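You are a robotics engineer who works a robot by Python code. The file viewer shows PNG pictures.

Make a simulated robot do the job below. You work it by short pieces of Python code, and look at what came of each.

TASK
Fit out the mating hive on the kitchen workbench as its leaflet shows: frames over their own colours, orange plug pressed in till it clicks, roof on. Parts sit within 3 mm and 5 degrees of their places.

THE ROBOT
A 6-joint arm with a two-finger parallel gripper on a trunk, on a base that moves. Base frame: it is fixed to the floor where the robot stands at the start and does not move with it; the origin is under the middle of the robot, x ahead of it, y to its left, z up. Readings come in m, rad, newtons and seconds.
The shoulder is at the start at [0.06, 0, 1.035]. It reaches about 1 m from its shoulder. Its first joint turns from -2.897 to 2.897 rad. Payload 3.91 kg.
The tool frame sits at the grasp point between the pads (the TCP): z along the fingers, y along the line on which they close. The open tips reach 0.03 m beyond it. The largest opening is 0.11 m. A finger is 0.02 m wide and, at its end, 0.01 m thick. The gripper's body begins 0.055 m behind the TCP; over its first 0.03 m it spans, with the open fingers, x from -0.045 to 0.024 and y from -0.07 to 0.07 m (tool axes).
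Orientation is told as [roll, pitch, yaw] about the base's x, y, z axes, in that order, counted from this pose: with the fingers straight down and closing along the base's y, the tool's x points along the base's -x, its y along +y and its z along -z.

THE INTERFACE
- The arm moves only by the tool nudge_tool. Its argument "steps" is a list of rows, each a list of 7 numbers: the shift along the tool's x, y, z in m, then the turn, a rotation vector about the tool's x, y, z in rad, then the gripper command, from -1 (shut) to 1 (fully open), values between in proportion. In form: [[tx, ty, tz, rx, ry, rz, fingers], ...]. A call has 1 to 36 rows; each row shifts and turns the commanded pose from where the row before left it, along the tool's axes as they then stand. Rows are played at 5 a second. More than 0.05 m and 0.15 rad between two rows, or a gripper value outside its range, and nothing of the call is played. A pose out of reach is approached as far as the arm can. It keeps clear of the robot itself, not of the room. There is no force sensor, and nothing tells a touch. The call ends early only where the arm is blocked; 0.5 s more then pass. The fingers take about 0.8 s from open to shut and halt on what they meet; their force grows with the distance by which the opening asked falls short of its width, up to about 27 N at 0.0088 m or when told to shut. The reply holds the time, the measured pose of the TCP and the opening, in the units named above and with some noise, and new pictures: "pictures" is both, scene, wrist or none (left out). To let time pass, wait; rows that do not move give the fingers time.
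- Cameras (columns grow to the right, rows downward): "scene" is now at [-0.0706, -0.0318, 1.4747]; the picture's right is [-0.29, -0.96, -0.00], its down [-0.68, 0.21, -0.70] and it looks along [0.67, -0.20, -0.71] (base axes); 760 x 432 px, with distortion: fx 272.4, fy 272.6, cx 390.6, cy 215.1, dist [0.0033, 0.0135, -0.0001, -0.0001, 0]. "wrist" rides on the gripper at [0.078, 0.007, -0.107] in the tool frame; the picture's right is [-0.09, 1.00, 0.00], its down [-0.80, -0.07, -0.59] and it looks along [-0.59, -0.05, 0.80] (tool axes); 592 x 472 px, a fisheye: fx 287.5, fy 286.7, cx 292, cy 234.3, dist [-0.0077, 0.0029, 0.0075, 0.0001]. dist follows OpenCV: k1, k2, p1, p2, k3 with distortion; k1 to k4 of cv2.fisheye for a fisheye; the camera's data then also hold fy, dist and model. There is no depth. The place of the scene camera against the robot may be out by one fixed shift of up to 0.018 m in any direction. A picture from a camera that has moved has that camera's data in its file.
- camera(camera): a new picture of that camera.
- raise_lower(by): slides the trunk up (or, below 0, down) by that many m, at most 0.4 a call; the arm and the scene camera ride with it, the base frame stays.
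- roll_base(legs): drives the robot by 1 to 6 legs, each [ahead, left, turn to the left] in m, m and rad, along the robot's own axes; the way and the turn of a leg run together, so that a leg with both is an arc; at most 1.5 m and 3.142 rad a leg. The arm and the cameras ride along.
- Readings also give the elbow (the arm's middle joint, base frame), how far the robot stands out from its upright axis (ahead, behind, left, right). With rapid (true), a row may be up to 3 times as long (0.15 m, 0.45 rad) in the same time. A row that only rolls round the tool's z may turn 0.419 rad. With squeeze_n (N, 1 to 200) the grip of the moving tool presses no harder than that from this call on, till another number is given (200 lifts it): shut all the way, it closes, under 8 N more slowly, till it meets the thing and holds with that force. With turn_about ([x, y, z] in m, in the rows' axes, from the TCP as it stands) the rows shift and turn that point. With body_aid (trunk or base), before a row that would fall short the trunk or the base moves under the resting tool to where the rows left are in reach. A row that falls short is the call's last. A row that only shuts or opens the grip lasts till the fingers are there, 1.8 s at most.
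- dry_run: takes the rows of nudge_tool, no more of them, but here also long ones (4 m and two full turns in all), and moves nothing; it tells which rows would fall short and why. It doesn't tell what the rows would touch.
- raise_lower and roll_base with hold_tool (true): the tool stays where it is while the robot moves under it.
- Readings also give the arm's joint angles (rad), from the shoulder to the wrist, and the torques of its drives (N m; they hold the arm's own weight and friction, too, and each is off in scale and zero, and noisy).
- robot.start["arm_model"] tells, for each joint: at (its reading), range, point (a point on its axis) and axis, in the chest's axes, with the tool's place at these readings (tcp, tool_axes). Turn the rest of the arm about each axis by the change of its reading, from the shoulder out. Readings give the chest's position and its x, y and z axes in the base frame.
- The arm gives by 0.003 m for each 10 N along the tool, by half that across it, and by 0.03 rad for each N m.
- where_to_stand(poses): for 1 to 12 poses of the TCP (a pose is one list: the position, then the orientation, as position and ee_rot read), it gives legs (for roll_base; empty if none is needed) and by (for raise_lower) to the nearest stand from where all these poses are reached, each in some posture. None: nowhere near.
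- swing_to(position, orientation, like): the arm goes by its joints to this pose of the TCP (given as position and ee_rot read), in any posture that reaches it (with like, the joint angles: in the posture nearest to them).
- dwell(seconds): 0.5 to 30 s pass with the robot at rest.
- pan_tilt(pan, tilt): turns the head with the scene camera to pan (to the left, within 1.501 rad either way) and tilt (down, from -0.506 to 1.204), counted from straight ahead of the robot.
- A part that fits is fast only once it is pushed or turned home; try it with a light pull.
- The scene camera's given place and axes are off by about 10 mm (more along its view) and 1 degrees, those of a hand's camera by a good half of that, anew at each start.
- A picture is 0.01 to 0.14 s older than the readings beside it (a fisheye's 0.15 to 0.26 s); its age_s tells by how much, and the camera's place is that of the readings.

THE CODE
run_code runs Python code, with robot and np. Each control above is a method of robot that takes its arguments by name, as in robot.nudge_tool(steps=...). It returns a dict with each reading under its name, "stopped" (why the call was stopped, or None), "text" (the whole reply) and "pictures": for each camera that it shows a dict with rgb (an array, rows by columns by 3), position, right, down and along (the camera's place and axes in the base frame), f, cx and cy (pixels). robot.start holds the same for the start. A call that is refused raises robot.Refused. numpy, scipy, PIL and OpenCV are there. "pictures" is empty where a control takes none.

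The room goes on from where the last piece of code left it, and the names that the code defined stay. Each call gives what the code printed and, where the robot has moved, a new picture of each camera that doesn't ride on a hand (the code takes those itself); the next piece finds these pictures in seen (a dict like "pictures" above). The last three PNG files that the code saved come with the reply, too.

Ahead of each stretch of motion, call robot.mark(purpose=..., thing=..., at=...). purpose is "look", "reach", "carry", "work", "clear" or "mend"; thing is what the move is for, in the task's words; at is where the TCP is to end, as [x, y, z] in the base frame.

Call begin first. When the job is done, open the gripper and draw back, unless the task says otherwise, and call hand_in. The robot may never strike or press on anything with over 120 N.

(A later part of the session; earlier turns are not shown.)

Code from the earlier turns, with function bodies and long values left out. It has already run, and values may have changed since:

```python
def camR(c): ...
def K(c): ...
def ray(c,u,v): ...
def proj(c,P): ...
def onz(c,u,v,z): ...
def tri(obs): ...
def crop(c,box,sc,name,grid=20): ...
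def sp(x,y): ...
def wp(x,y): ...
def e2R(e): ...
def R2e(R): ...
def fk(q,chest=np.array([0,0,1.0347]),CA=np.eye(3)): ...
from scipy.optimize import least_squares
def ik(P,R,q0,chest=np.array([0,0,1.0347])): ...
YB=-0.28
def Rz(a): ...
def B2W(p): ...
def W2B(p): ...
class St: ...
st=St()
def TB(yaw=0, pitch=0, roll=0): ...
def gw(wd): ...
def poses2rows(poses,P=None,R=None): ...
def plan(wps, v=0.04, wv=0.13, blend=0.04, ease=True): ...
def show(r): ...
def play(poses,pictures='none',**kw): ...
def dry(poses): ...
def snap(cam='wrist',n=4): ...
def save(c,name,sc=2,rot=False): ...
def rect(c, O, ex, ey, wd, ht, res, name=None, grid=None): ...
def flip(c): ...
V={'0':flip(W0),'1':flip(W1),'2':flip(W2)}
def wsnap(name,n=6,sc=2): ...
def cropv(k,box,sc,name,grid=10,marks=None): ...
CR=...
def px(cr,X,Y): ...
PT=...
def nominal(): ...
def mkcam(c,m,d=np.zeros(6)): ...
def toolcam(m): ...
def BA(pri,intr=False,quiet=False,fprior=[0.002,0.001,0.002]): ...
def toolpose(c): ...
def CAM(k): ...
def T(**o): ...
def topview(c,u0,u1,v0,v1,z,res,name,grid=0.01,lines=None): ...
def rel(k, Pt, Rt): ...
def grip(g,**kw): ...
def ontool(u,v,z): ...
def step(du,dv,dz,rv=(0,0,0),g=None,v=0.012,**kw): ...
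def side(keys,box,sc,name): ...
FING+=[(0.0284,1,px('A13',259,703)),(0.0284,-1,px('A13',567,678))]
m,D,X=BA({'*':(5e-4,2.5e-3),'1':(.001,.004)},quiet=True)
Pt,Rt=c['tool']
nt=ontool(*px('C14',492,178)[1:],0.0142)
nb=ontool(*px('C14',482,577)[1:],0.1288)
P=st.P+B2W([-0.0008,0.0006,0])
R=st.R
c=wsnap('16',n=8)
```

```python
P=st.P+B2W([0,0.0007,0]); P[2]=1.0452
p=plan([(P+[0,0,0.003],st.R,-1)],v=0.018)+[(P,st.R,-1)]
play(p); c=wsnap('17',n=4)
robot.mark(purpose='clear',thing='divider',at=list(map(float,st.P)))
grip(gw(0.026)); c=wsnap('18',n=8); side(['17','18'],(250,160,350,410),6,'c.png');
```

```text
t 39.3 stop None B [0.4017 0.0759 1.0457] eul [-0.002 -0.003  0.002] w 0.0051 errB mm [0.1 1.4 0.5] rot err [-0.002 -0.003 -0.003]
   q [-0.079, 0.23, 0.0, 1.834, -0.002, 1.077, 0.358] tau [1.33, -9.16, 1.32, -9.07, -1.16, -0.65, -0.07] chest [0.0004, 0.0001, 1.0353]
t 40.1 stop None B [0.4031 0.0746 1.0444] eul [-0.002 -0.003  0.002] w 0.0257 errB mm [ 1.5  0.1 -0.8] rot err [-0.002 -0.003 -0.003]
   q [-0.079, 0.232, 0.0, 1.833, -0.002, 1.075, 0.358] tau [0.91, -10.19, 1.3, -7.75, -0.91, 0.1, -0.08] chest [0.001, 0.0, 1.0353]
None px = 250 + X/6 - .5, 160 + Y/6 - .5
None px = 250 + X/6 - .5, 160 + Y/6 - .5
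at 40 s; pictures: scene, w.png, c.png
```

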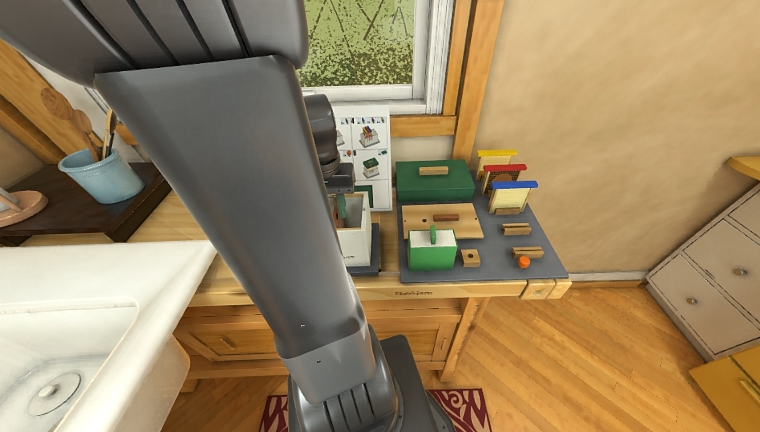

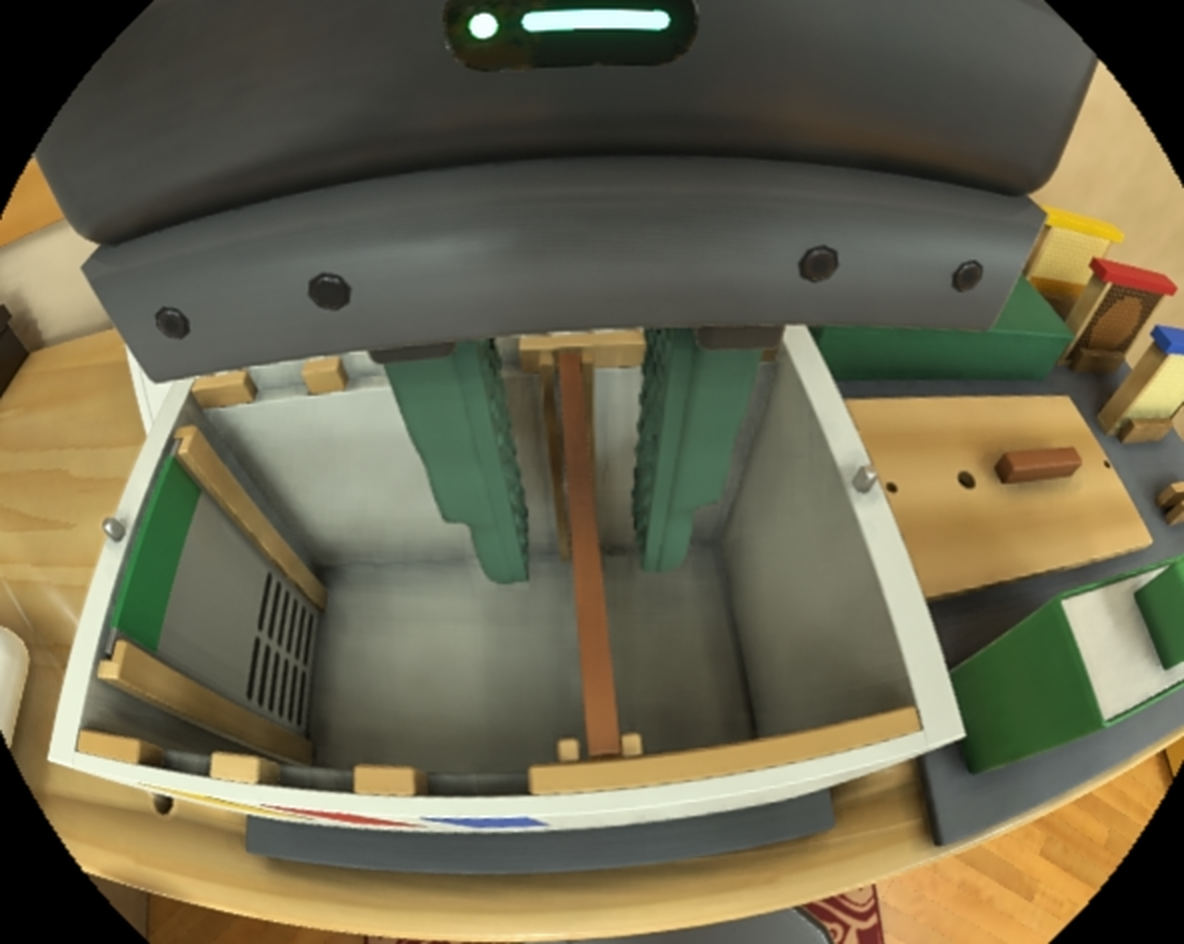

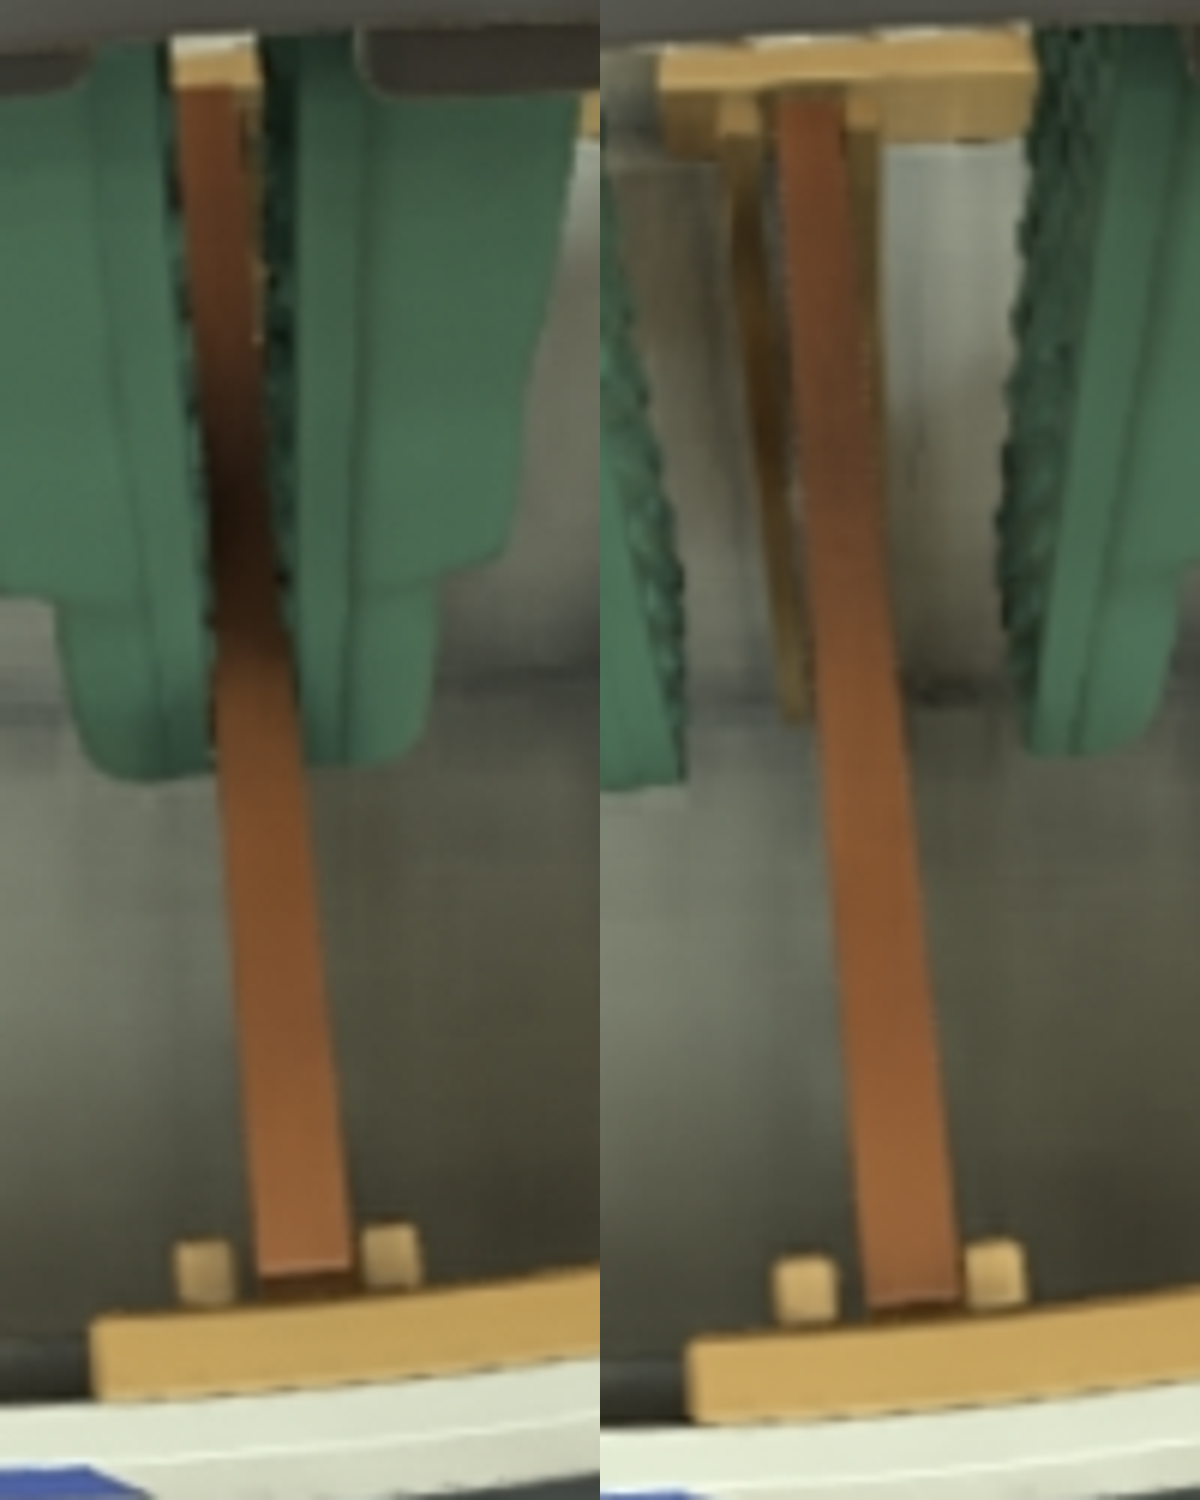

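```python
c=CAM('13')
for n,xy in dict(nb=(210,770),nf=(275,778),fb=(291,403),ff=(340,397),rnb=(24,733),rnf=(64,741),rfb=(128,427),rff=(160,422)).items(): print(n,W2B(onz(c,*px('F13',*xy)[1:],0.996)))
print('bench back',W2B(onz(CAM('1'),*px('A1',50,212)[1:],0.892)),W2B(onz(CAM('8'),*px('F7',240,394)[1:],0.892)))
CR['F1']=('1',0,0,2); CR['G2']=('2',0,0,3)
print('rail/post bottom corner',T(F1=(783,449),A2=(604,72)))
print('rail top/post',T(F1=(787,392),G2=(1475,747)))
cropv('1',(300,150,520,320),7,'a.png'); cropv('2',(400,180,592,360),7,'b.png'); cropv('13',(0,190,230,420),6,'c.png');
```

```text
nb [ 0.5355 -0.3313  0.996 ]
nf [ 0.516  -0.3316  0.996 ]
fb [ 0.5358 -0.4507  0.996 ]
ff [ 0.5169 -0.4508  0.996 ]
rnb [ 0.6144 -0.3303  0.996 ]
rnf [ 0.5933 -0.3311  0.996 ]
rfb [ 0.6149 -0.4503  0.996 ]
rff [ 0.5965 -0.4503  0.996 ]
bench back [ 0.7414 -0.0569  0.892 ] [0.745  0.5527 0.892 ]
rail/post bottom corner (array([ 0.7692, -0.2709,  1.0107]), [[-0.0, 0.5], [-0.1, -0.5]])
rail top/post (array([ 0.7606, -0.261 ,  1.0817]), [[-0.0, -0.1], [0.0, 0.1]])
a.png px = 300 + X/7 - .5, 150 + Y/7 - .5
b.png px = 400 + X/7 - .5, 180 + Y/7 - .5
c.png px = 0 + X/6 - .5, 190 + Y/6 - .5
at 40 s; pictures: a.png, b.png, c.png
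```

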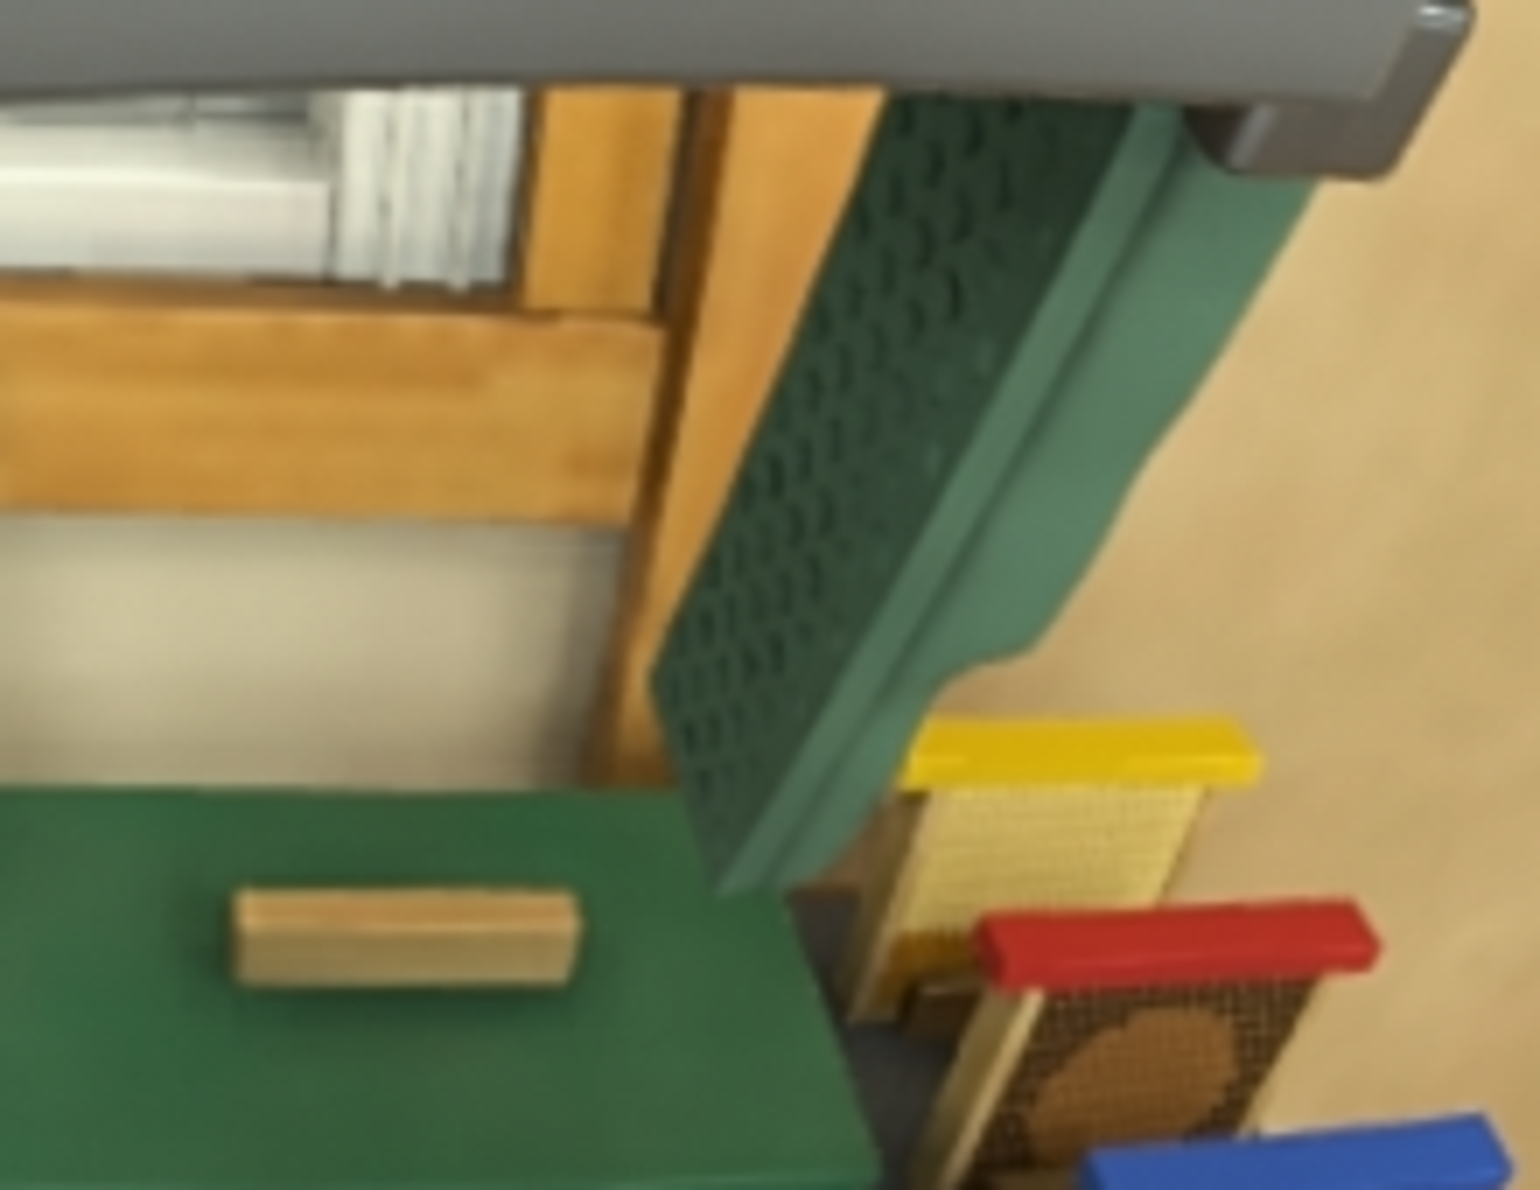

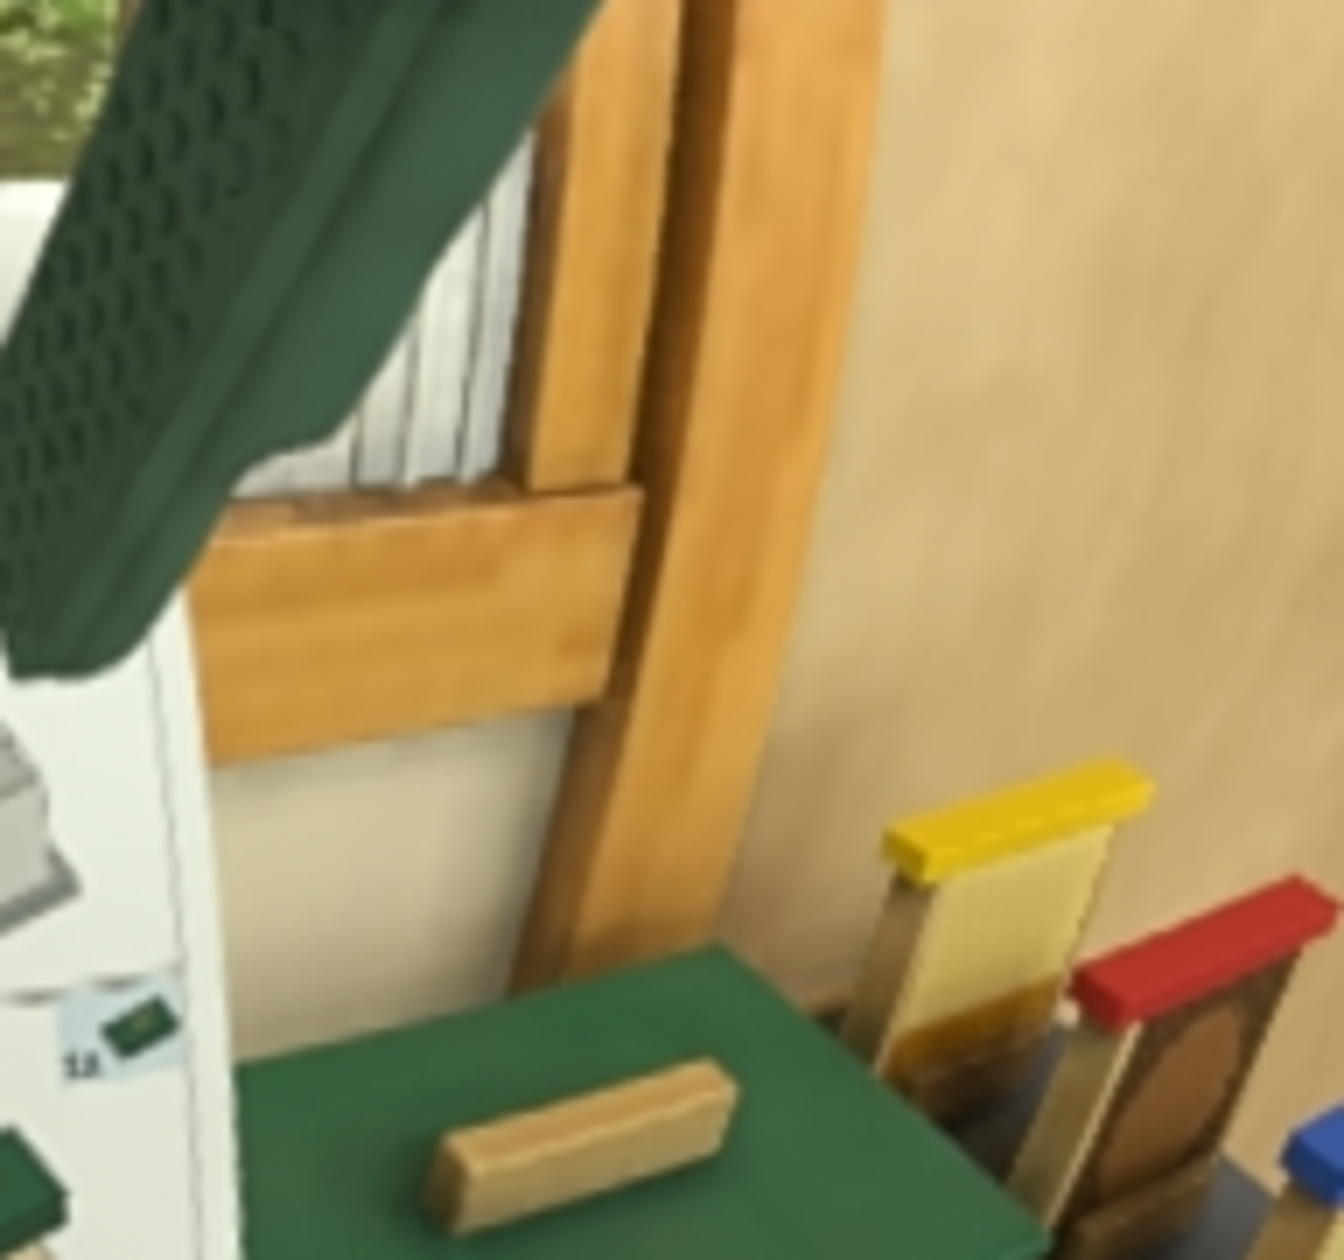

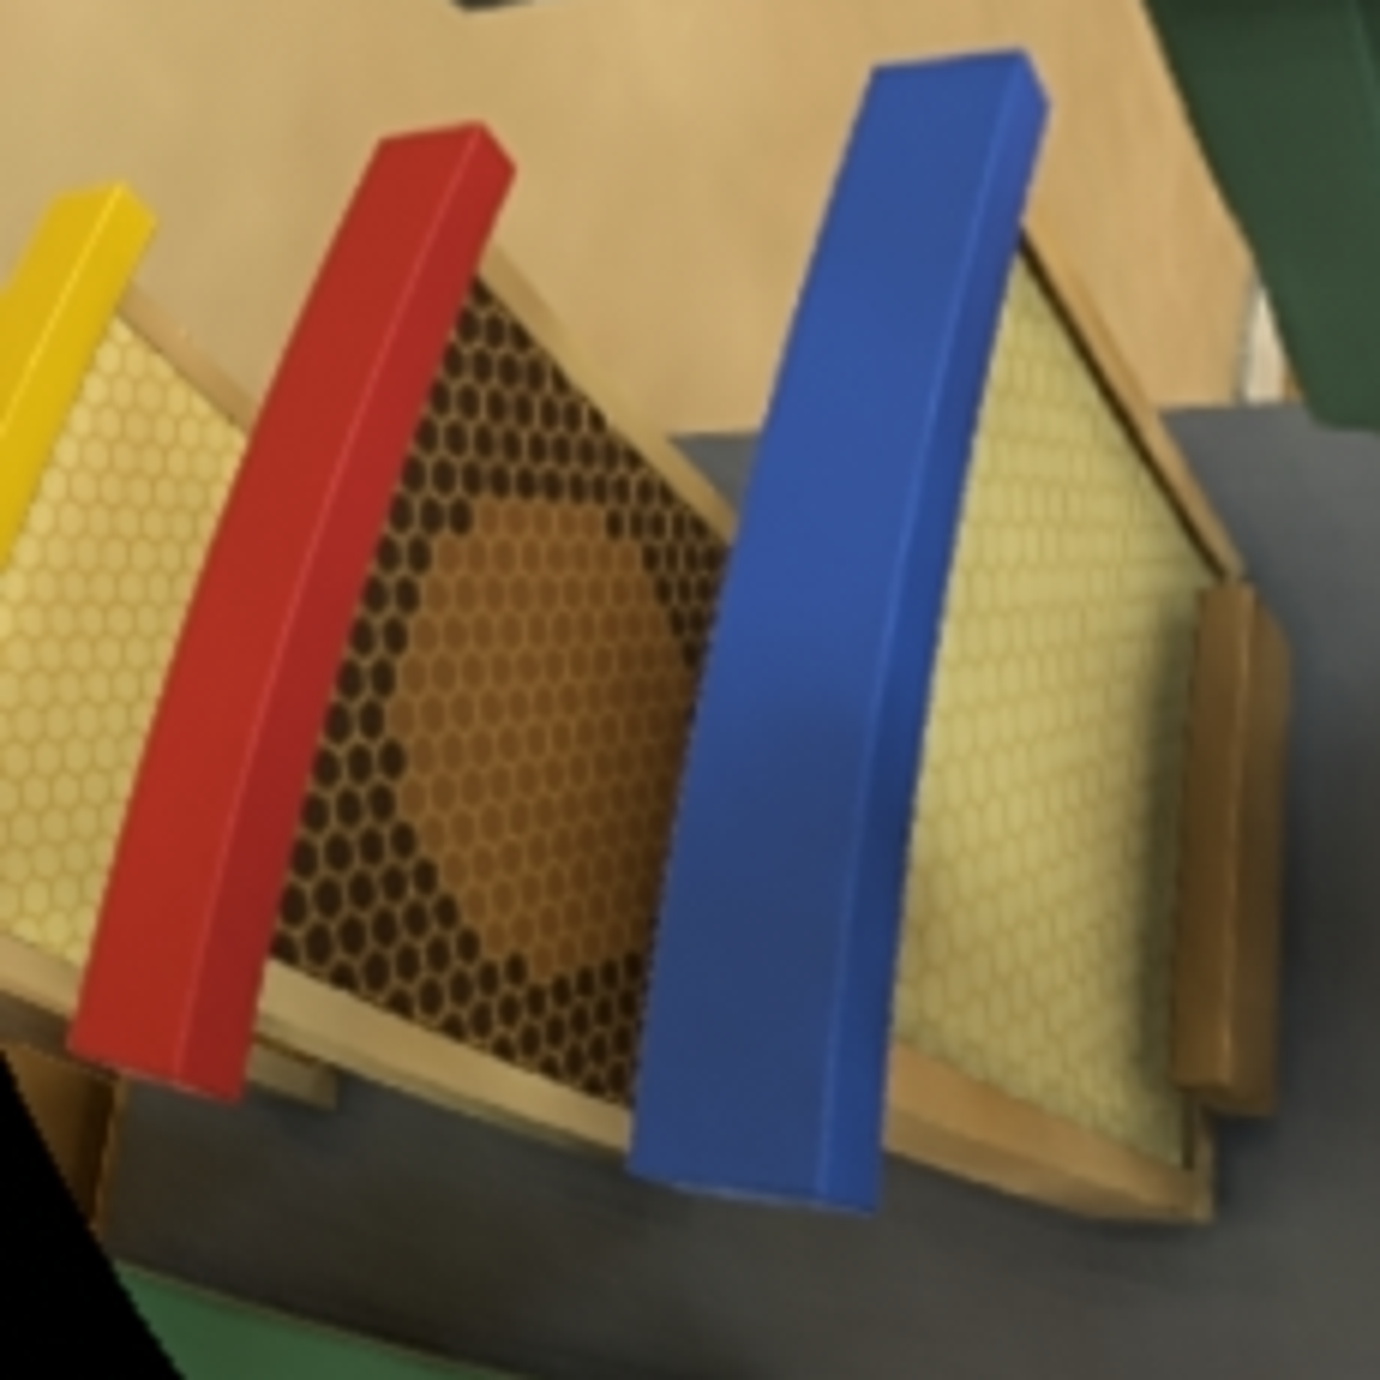

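```python
def descend(p,G,R,g,tail=(0.012,0.003,0)):
    p=[x for i,x in enumerate(p) if not (i>len(p)//2 and x[0][2]<G[2]+0.024 and np.linalg.norm(x[0][:2]-B2W(G)[:2])<0.01)]
    h=p[-1][0][2]-G[2]
    tl=list(tail) if h<0.045 else [h/2+0.003]+list(tail)
    return p+[(B2W(G+np.array([0,0,dz])),R,g) for dz in tl]
def pr(p): print(np.array([np.r_[W2B(x[0]),R2e(Rz(-YB)@x[1])[2],(x[2]+1)*.055] for x in p]))
R=TB(-np.pi/2+0.006); G=np.array([0.526,-0.3918,1.0165]); b=W2B(st.P)
p=plan([(B2W(b+[0,0,0.068]),st.R,st.g),(B2W([0.521,-0.372,1.095]),R,gw(0.045)),(B2W([G[0],G[1],1.06]),R,gw(0.045)),(B2W(G),R,gw(0.042))],blend=0.03)
p=descend(p,G,R,gw(0.042)); pr(p)
robot.mark(purpose='reach',thing='blue frame',at=list(map(float,B2W(G))))
play(p); c=wsnap('19'); cropv('19',(200,160,390,440),5,'a.png');
```

```text
[[ 0.4016  0.0745  1.0643  0.005   0.026 ]
 [ 0.4024  0.0716  1.0993  0.005   0.026 ]
 [ 0.4084  0.0489  1.1121 -0.0848  0.0271]
 [ 0.4179  0.0136  1.1107 -0.2092  0.0286]
 [ 0.4273 -0.0218  1.1093 -0.3335  0.0301]
 [ 0.4368 -0.0571  1.1078 -0.4578  0.0316]
 [ 0.4463 -0.0925  1.1064 -0.5821  0.0331]
 [ 0.4557 -0.1279  1.105  -0.7065  0.0346]
 [ 0.4652 -0.1632  1.1035 -0.8308  0.0361]
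 [ 0.4746 -0.1986  1.1021 -0.9551  0.0376]
 [ 0.4841 -0.234   1.1006 -1.0795  0.0391]
 [ 0.4935 -0.2693  1.0992 -1.2038  0.0406]
 [ 0.503  -0.3047  1.0977 -1.3281  0.0421]
 [ 0.5125 -0.34    1.0963 -1.4524  0.0436]
 [ 0.521  -0.3723  1.089  -1.5648  0.045 ]
 [ 0.5255 -0.3897  1.058  -1.5648  0.0449]
 [ 0.526  -0.3918  1.0285 -1.5648  0.042 ]
 [ 0.526  -0.3918  1.0195 -1.5648  0.042 ]
 [ 0.526  -0.3918  1.0165 -1.5648  0.042 ]]
t 45.0 stop None B [ 0.5259 -0.3886  1.0179] eul [-0.001  0.    -1.564] w 0.0416 errB mm [-0.1  3.2  1.4] rot err [-0.      0.001   0.0008]
   q [0.887, 0.817, 0.0, 1.014, -0.002, 1.309, 0.956] tau [1.33, -25.14, 1.21, -8.53, -0.99, -0.04, -0.16] chest [0.0007, -0.001, 1.0348]
a.png px = 200 + X/5 - .5, 160 + Y/5 - .5
at 45 s; pictures: scene, w.png, a.png
```

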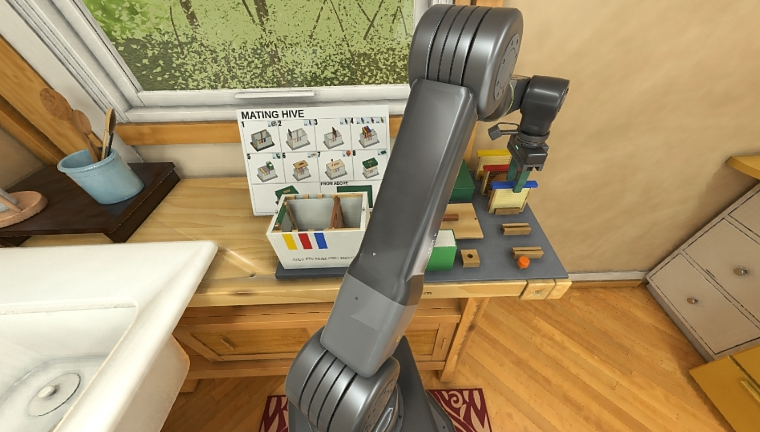

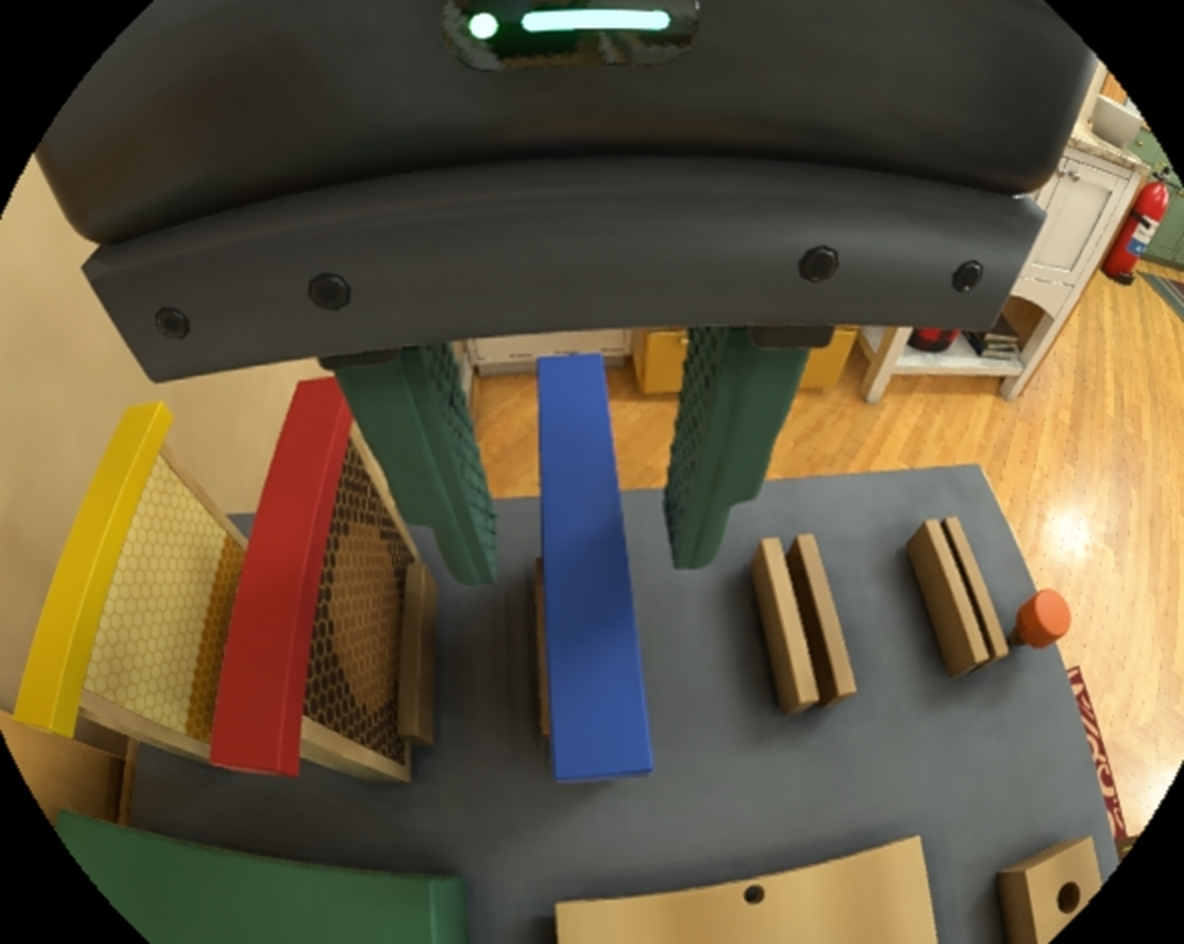

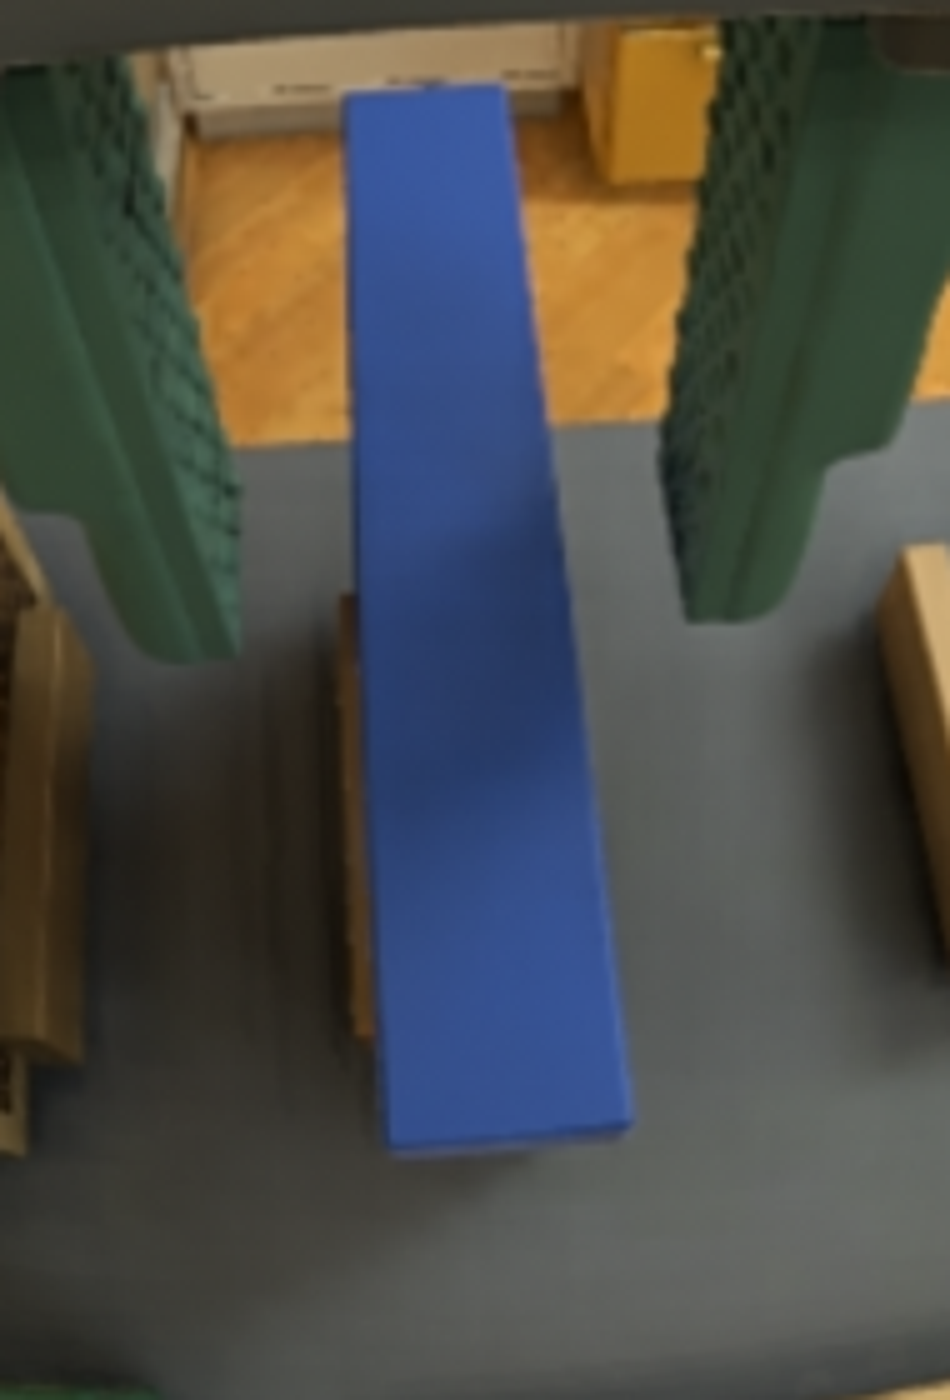

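```python
CR['A19']=('19',200,160,5); CR['F19']=('19',0,0,2)
PT['blBL']['A19']=(387,1146); PT['blBR']['A19']=(344,93)
for n,xy in dict(bRh=(754,894.5),bBR=(556,902),bFR=(920,836.5),rdBL=(210,764),rdBR=(299,382),yBL=(14,719),yBR=(127,408),plug=(1049,611),blk=(1068.5,898)).items(): PT[n]['F19']=xy
FING+=[(0.0416,1,px('A19',240,655)),(0.0416,-1,px('A19',688,621))]
m,D,X=BA({'*':(5e-4,2.5e-3),'1':(.001,.004)},quiet=True)
tc=toolcam(m); c=CAM('19'); Pt,Rt=c['tool']; print('tool',W2B(Pt),R2e(Rz(-YB)@Rt))
for n in ['blBL','blBR','rdBL','rdBR','yBL','yBR','plug']: print(n,W2B(X[n]),Rt.T@(X[n]-Pt))
def bar(cr,pts4,z):
    Q=np.array([ontool(*px(cr,*xy)[1:],z) for xy in pts4]); print(Q); print('centre',Q.mean(0),'len',(Q[0]+Q[1]-Q[2]-Q[3])/2,'wid',(Q[0]-Q[1]+Q[2]-Q[3])/2); return Q
Q=bar('A19',[(387,1146),(634,1127),(344,93),(506,84)],0.0215)
for n,xy in dict(rnb=(210,764),rnf=(280,771),ynb=(14,719),ynf=(52,727),yfb=(127,408),yff=(163,401)).items(): print(n,W2B(onz(c,*px('F19',*xy)[1:],0.996)))
```

```text
cost 231.9 356 m [-0.0069 -0.0032  0.0124  0.0016 -0.0004  0.0007] sd [0.0005 0.0002 0.0011 0.0011 0.0015 0.0012] fg [0.0105 0.0006 0.0278] I [-0.  0.  0.]
    [('eTL', array([ 0.3666, -0.3569,  1.0122])), ('eTR', array([ 0.3666, -0.4259,  1.0129])), ('hFL', array([0.3368, 0.2107, 1.034 ])), ('hFR', array([0.3375, 0.0018, 1.0341]))]
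tool [ 0.5265 -0.3894  1.0183] [-0.0028 -0.002  -1.5648]
blBL [ 0.5359 -0.3313  0.9959] [0.0581 0.0098 0.0223]
blBR [ 0.536  -0.4506  0.9964] [-0.0613  0.0091  0.022 ]
rdBL [ 0.6152 -0.3305  0.9959] [0.0584 0.0892 0.0221]
rdBR [ 0.6158 -0.451   0.9957] [-0.0621  0.089   0.0225]
yBL [ 0.6947 -0.3314  0.9958] [0.057  0.1686 0.0219]
yBR [ 0.6953 -0.4504  0.9959] [-0.062   0.1685  0.0221]
plug [ 0.3255 -0.3677  0.9241] [ 0.0231 -0.2006  0.0948]
[[ 0.0582  0.0097  0.0215]
 [ 0.0585 -0.0097  0.0215]
 [-0.0607  0.0091  0.0215]
 [-0.0605 -0.0106  0.0215]]
centre [-0.0011 -0.0004  0.0215] len [0.1189 0.0008 0.    ] wid [-0.0002  0.0196  0.    ]
rnb [ 0.6153 -0.3306  0.996 ]
rnf [ 0.5959 -0.3311  0.996 ]
ynb [ 0.6946 -0.3314  0.996 ]
ynf [ 0.6752 -0.3319  0.996 ]
yfb [ 0.6954 -0.4503  0.996 ]
yff [ 0.6759 -0.4508  0.996 ]
at 45 s; pictures: none, as the robot has not moved
```

```python
def frame_carry(name,vt,key,du,dv,dz=0,via=None):
    P=st.P+B2W([du,dv,dz]); play([(P,st.R,gw(0.032)),(P,st.R,-1.0)])
    assert 0.015<st.last['gripper_width']<0.022
    R=TB(0.005); H=np.array([0.4016,vt,1.070])
    robot.mark(purpose='carry',thing=name,at=list(map(float,B2W([H[0],H[1],1.056]))))
    b=W2B(st.P)
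    wps=[(B2W(b+[0,0,0.065]),st.R,-1),via or (B2W([b[0]-0.025,-0.32,1.18]),TB(-1.3),-1),(B2W([H[0],H[1]-0.008,1.19]),R,-1),(B2W([H[0],H[1],1.158]),R,-1)]
    p=plan(wps,blend=0.035)
    p+=[(B2W([H[0],H[1],z]),R,-1) for z in (1.143,1.123,1.103,1.086,1.075,1.070)]
    return p
p=frame_carry('blue frame',0.098,'20',-0.0005,-0.0014); pr(p)
play(p); c=wsnap('20',n=8); cropv('20',(200,160,400,420),5,'a.png'); cropv('20',(255,360,345,420),14,'c.png');
```

```text
t 46.1 stop None B [ 0.5238 -0.3905  1.0187] eul [ 0.     0.002 -1.564] w 0.0189 errB mm [-1.7  2.7  2.2] rot err [0.002  0.     0.0008]
   q [0.89, 0.817, 0.0, 1.014, 0.0, 1.309, 0.953] tau [0.5, -24.31, 1.29, -9.18, -1.07, 0.11, -0.06] chest [0.0008, -0.001, 1.0348]
[[ 0.5255 -0.3932  1.0359 -1.5648  0.    ]
 [ 0.5245 -0.3902  1.0737 -1.5648  0.    ]
 [ 0.5191 -0.3744  1.1068 -1.4968  0.    ]
 [ 0.5113 -0.3517  1.1374 -1.4146  0.    ]
 [ 0.5035 -0.3279  1.1658 -1.3325  0.    ]
 [ 0.495  -0.2968  1.1798 -1.2273  0.    ]
 [ 0.4859 -0.2594  1.1815 -1.1071  0.    ]
 [ 0.4768 -0.2216  1.1824 -0.9869  0.    ]
 [ 0.4677 -0.1839  1.1833 -0.8667  0.    ]
 [ 0.4586 -0.1461  1.1842 -0.7465  0.    ]
 [ 0.4494 -0.1083  1.1852 -0.6263  0.    ]
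 [ 0.4403 -0.0706  1.1861 -0.506   0.    ]
 [ 0.4312 -0.0328  1.187  -0.3858  0.    ]
 [ 0.4221  0.005   1.1879 -0.2656  0.    ]
 [ 0.413   0.0427  1.1888 -0.1454  0.    ]
 [ 0.404   0.08    1.1891 -0.0252  0.    ]
 [ 0.4016  0.0947  1.1712  0.005   0.    ]
 [ 0.4016  0.098   1.158   0.005   0.    ]
 [ 0.4016  0.098   1.143   0.005   0.    ]
 [ 0.4016  0.098   1.123   0.005   0.    ]
 [ 0.4016  0.098   1.103   0.005   0.    ]
 [ 0.4016  0.098   1.086   0.005   0.    ]
 [ 0.4016  0.098   1.075   0.005   0.    ]
 [ 0.4016  0.098   1.07    0.005   0.    ]]
t 52.1 stop None B [0.4    0.0986 1.0713] eul [ 0.001 -0.002  0.005] w 0.0189 errB mm [-1.6  0.6  1.3] rot err [ 0.001 -0.002  0.   ]
   q [-0.143, 0.201, 0.0, 1.784, 0.002, 1.155, 0.417] tau [0.95, -9.21, 1.29, -8.73, -1.01, -0.03, -0.1] chest [0.0005, 0.0, 1.0342]
a.png px = 200 + X/5 - .5, 160 + Y/5 - .5
c.png px = 255 + X/14 - .5, 360 + Y/14 - .5
at 52 s; pictures: scene, w.png, a.png, c.png
```

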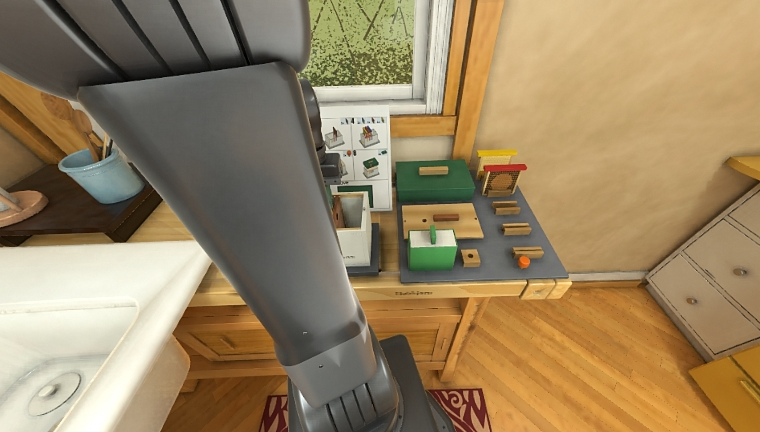

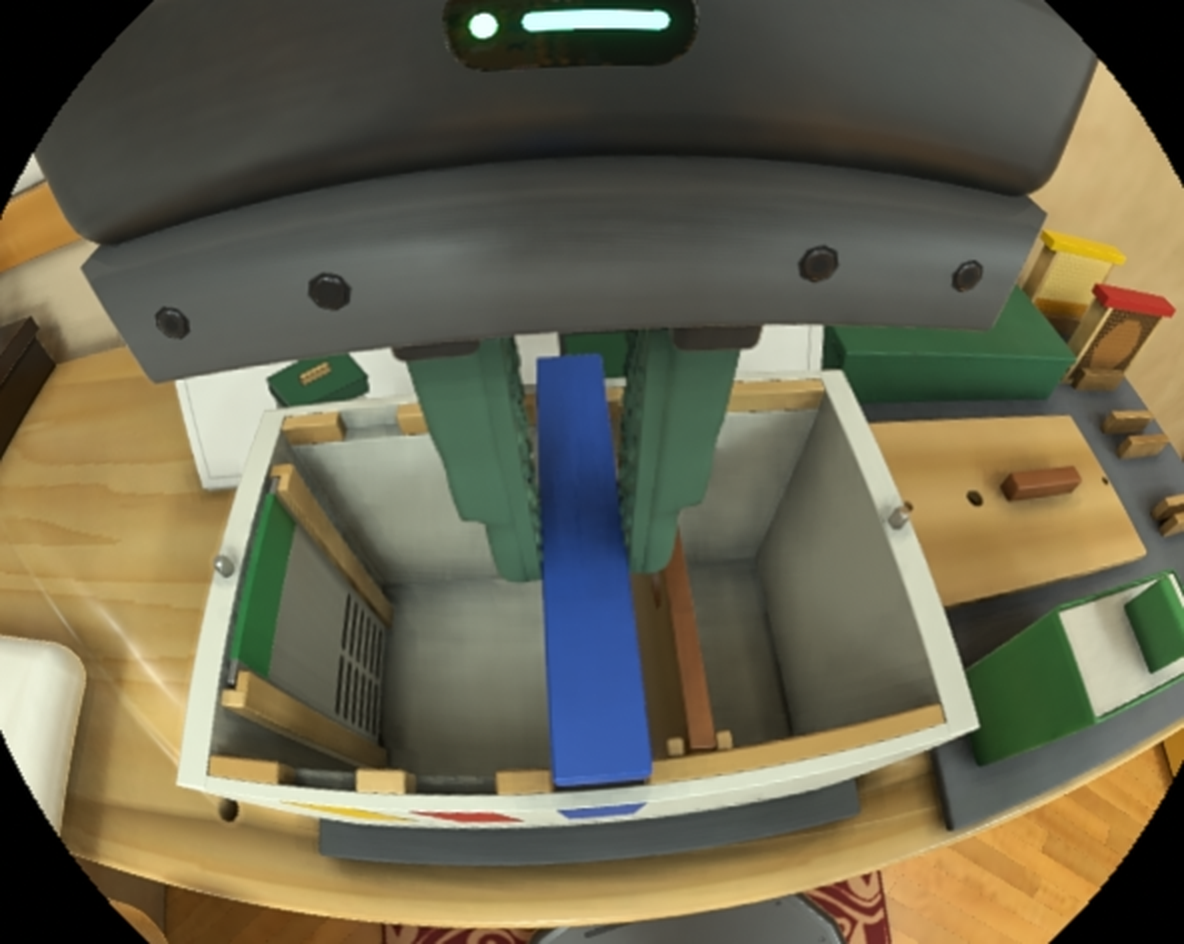

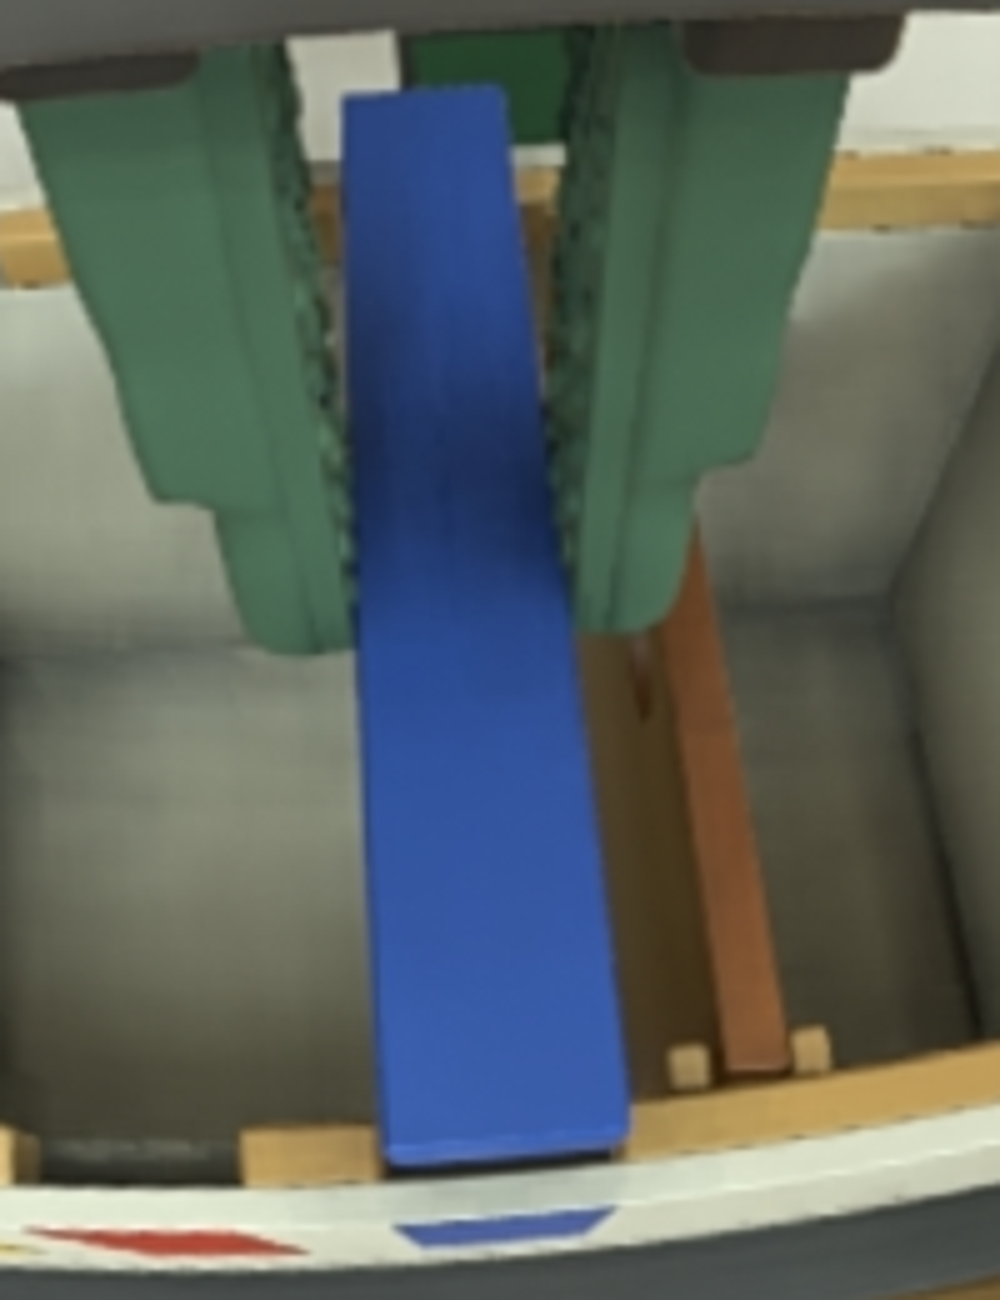

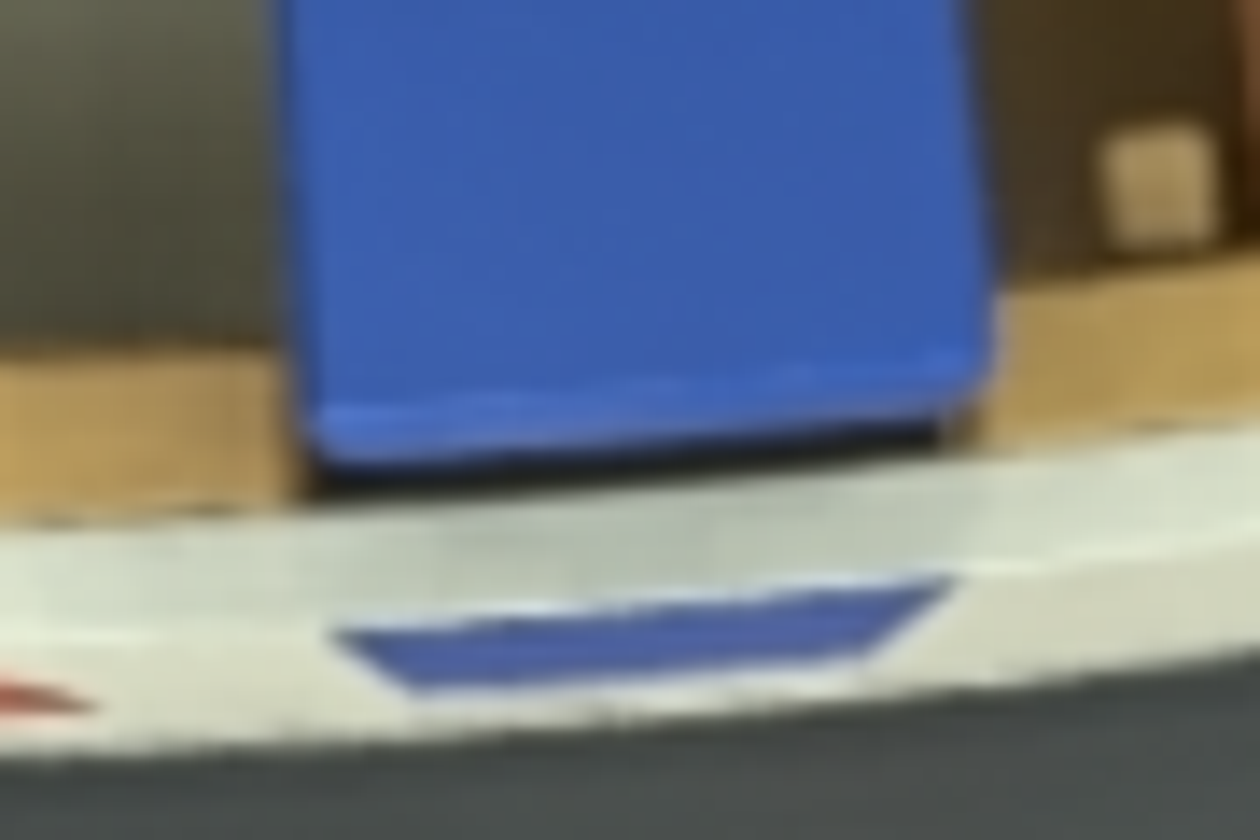

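```python
CR['A20']=('20',200,160,5); CR['F20']=('20',0,0,2); CR['C20']=('20',255,360,14)
def pnp(k,obs,sp_=0.001,sr_=0.003):
    # obs: list of (3D point, u, v)
    Pw=np.array([o[0] for o in obs]); uv=np.array([o[1:] for o in obs],float)
    def f(d): return np.r_[d[:3]/sp_,d[3:]/sr_,((proj(mkcam(V[k],m,d),Pw)-uv)/0.35).ravel()]
    r=least_squares(f,np.zeros(6),x_scale=1e-3,loss='soft_l1',f_scale=2); D[k]=r.x
    print('pnp',k,'tool',W2B(CAM(k)['tool'][0]),R2e(Rz(-YB)@CAM(k)['tool'][1]),'res',np.round(r.fun[6:]*.35,1))
    return CAM(k)
c=pnp('20',[(X[n],*px(cr,*xy)[1:]) for n,cr,xy in [('hFL','F20',(177,785)),('hFR','F20',(979,728)),('hBR','F20',(841,370)),('hiFL','F20',(208,779)),('hiFR','F20',(946,722)),('ribL','A20',(690,1066)),('ribR','A20',(811,1048)),('bMh','F20',(975,498)),('bRh','F20',(1105,481)),('bBR','F20',(1070,416)),('bFR','F20',(1146,552))]])
Pt,Rt=c['tool']
Q=bar('A20',[(385,1152),(632,1133),(342,97),(505,85)],0.0222)
print(np.array([W2B(Pt+Rt@q) for q in Q]))
for n,cr,xy in [('nL','C20',(283,513)),('nR','C20',(975,455)),('mL','C20',(328,632)),('mR','C20',(962,573)),('blockL','A20',(243,1186)),('farwall','A20',(535,168))]: print(n,W2B(onz(c,*px(cr,*xy)[1:],1.0338)))
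topview(c,0.325,0.475,0.05,0.22,1.0338,0.00015,'a.png',lines=[[W2B(Pt+Rt@Q[i]) for i in (0,1,3,2,0)]]);
```

```text
pnp 20 tool [0.4013 0.0996 1.0712] [0.0021 0.0008 0.0031] res [ 0.1  0.6  0.4 -0.3  0.5  0.9 -0.  -1.   0.1  0.  -0.6 -0.2 -0.   0.2 -0.2  0.1 -0.2 -0.5 -0.2 -0.6  0.2  1.1]
[[ 0.0586  0.01    0.0222]
 [ 0.0589 -0.0095  0.0222]
 [-0.0608  0.0094  0.0222]
 [-0.0611 -0.0106  0.0222]]
centre [-0.0011 -0.0002  0.0222] len [0.1197 0.0008 0.    ] wid [0.     0.0198 0.    ]
[[0.3426 0.1094 1.0491]
 [0.3425 0.0899 1.049 ]
 [0.4621 0.1092 1.049 ]
 [0.4624 0.0892 1.049 ]]
nL [0.3413 0.1114 1.0338]
nR [0.3414 0.0895 1.0338]
mL [0.3373 0.1103 1.0338]
mR [0.3375 0.0903 1.0338]
blockL [0.3415 0.1233 1.0338]
farwall [0.4627 0.0852 1.0338]
a.png v = 0.2200 - X*0.00015 ; u = 0.4750 - Y*0.00015
at 52 s; pictures: a.png
```

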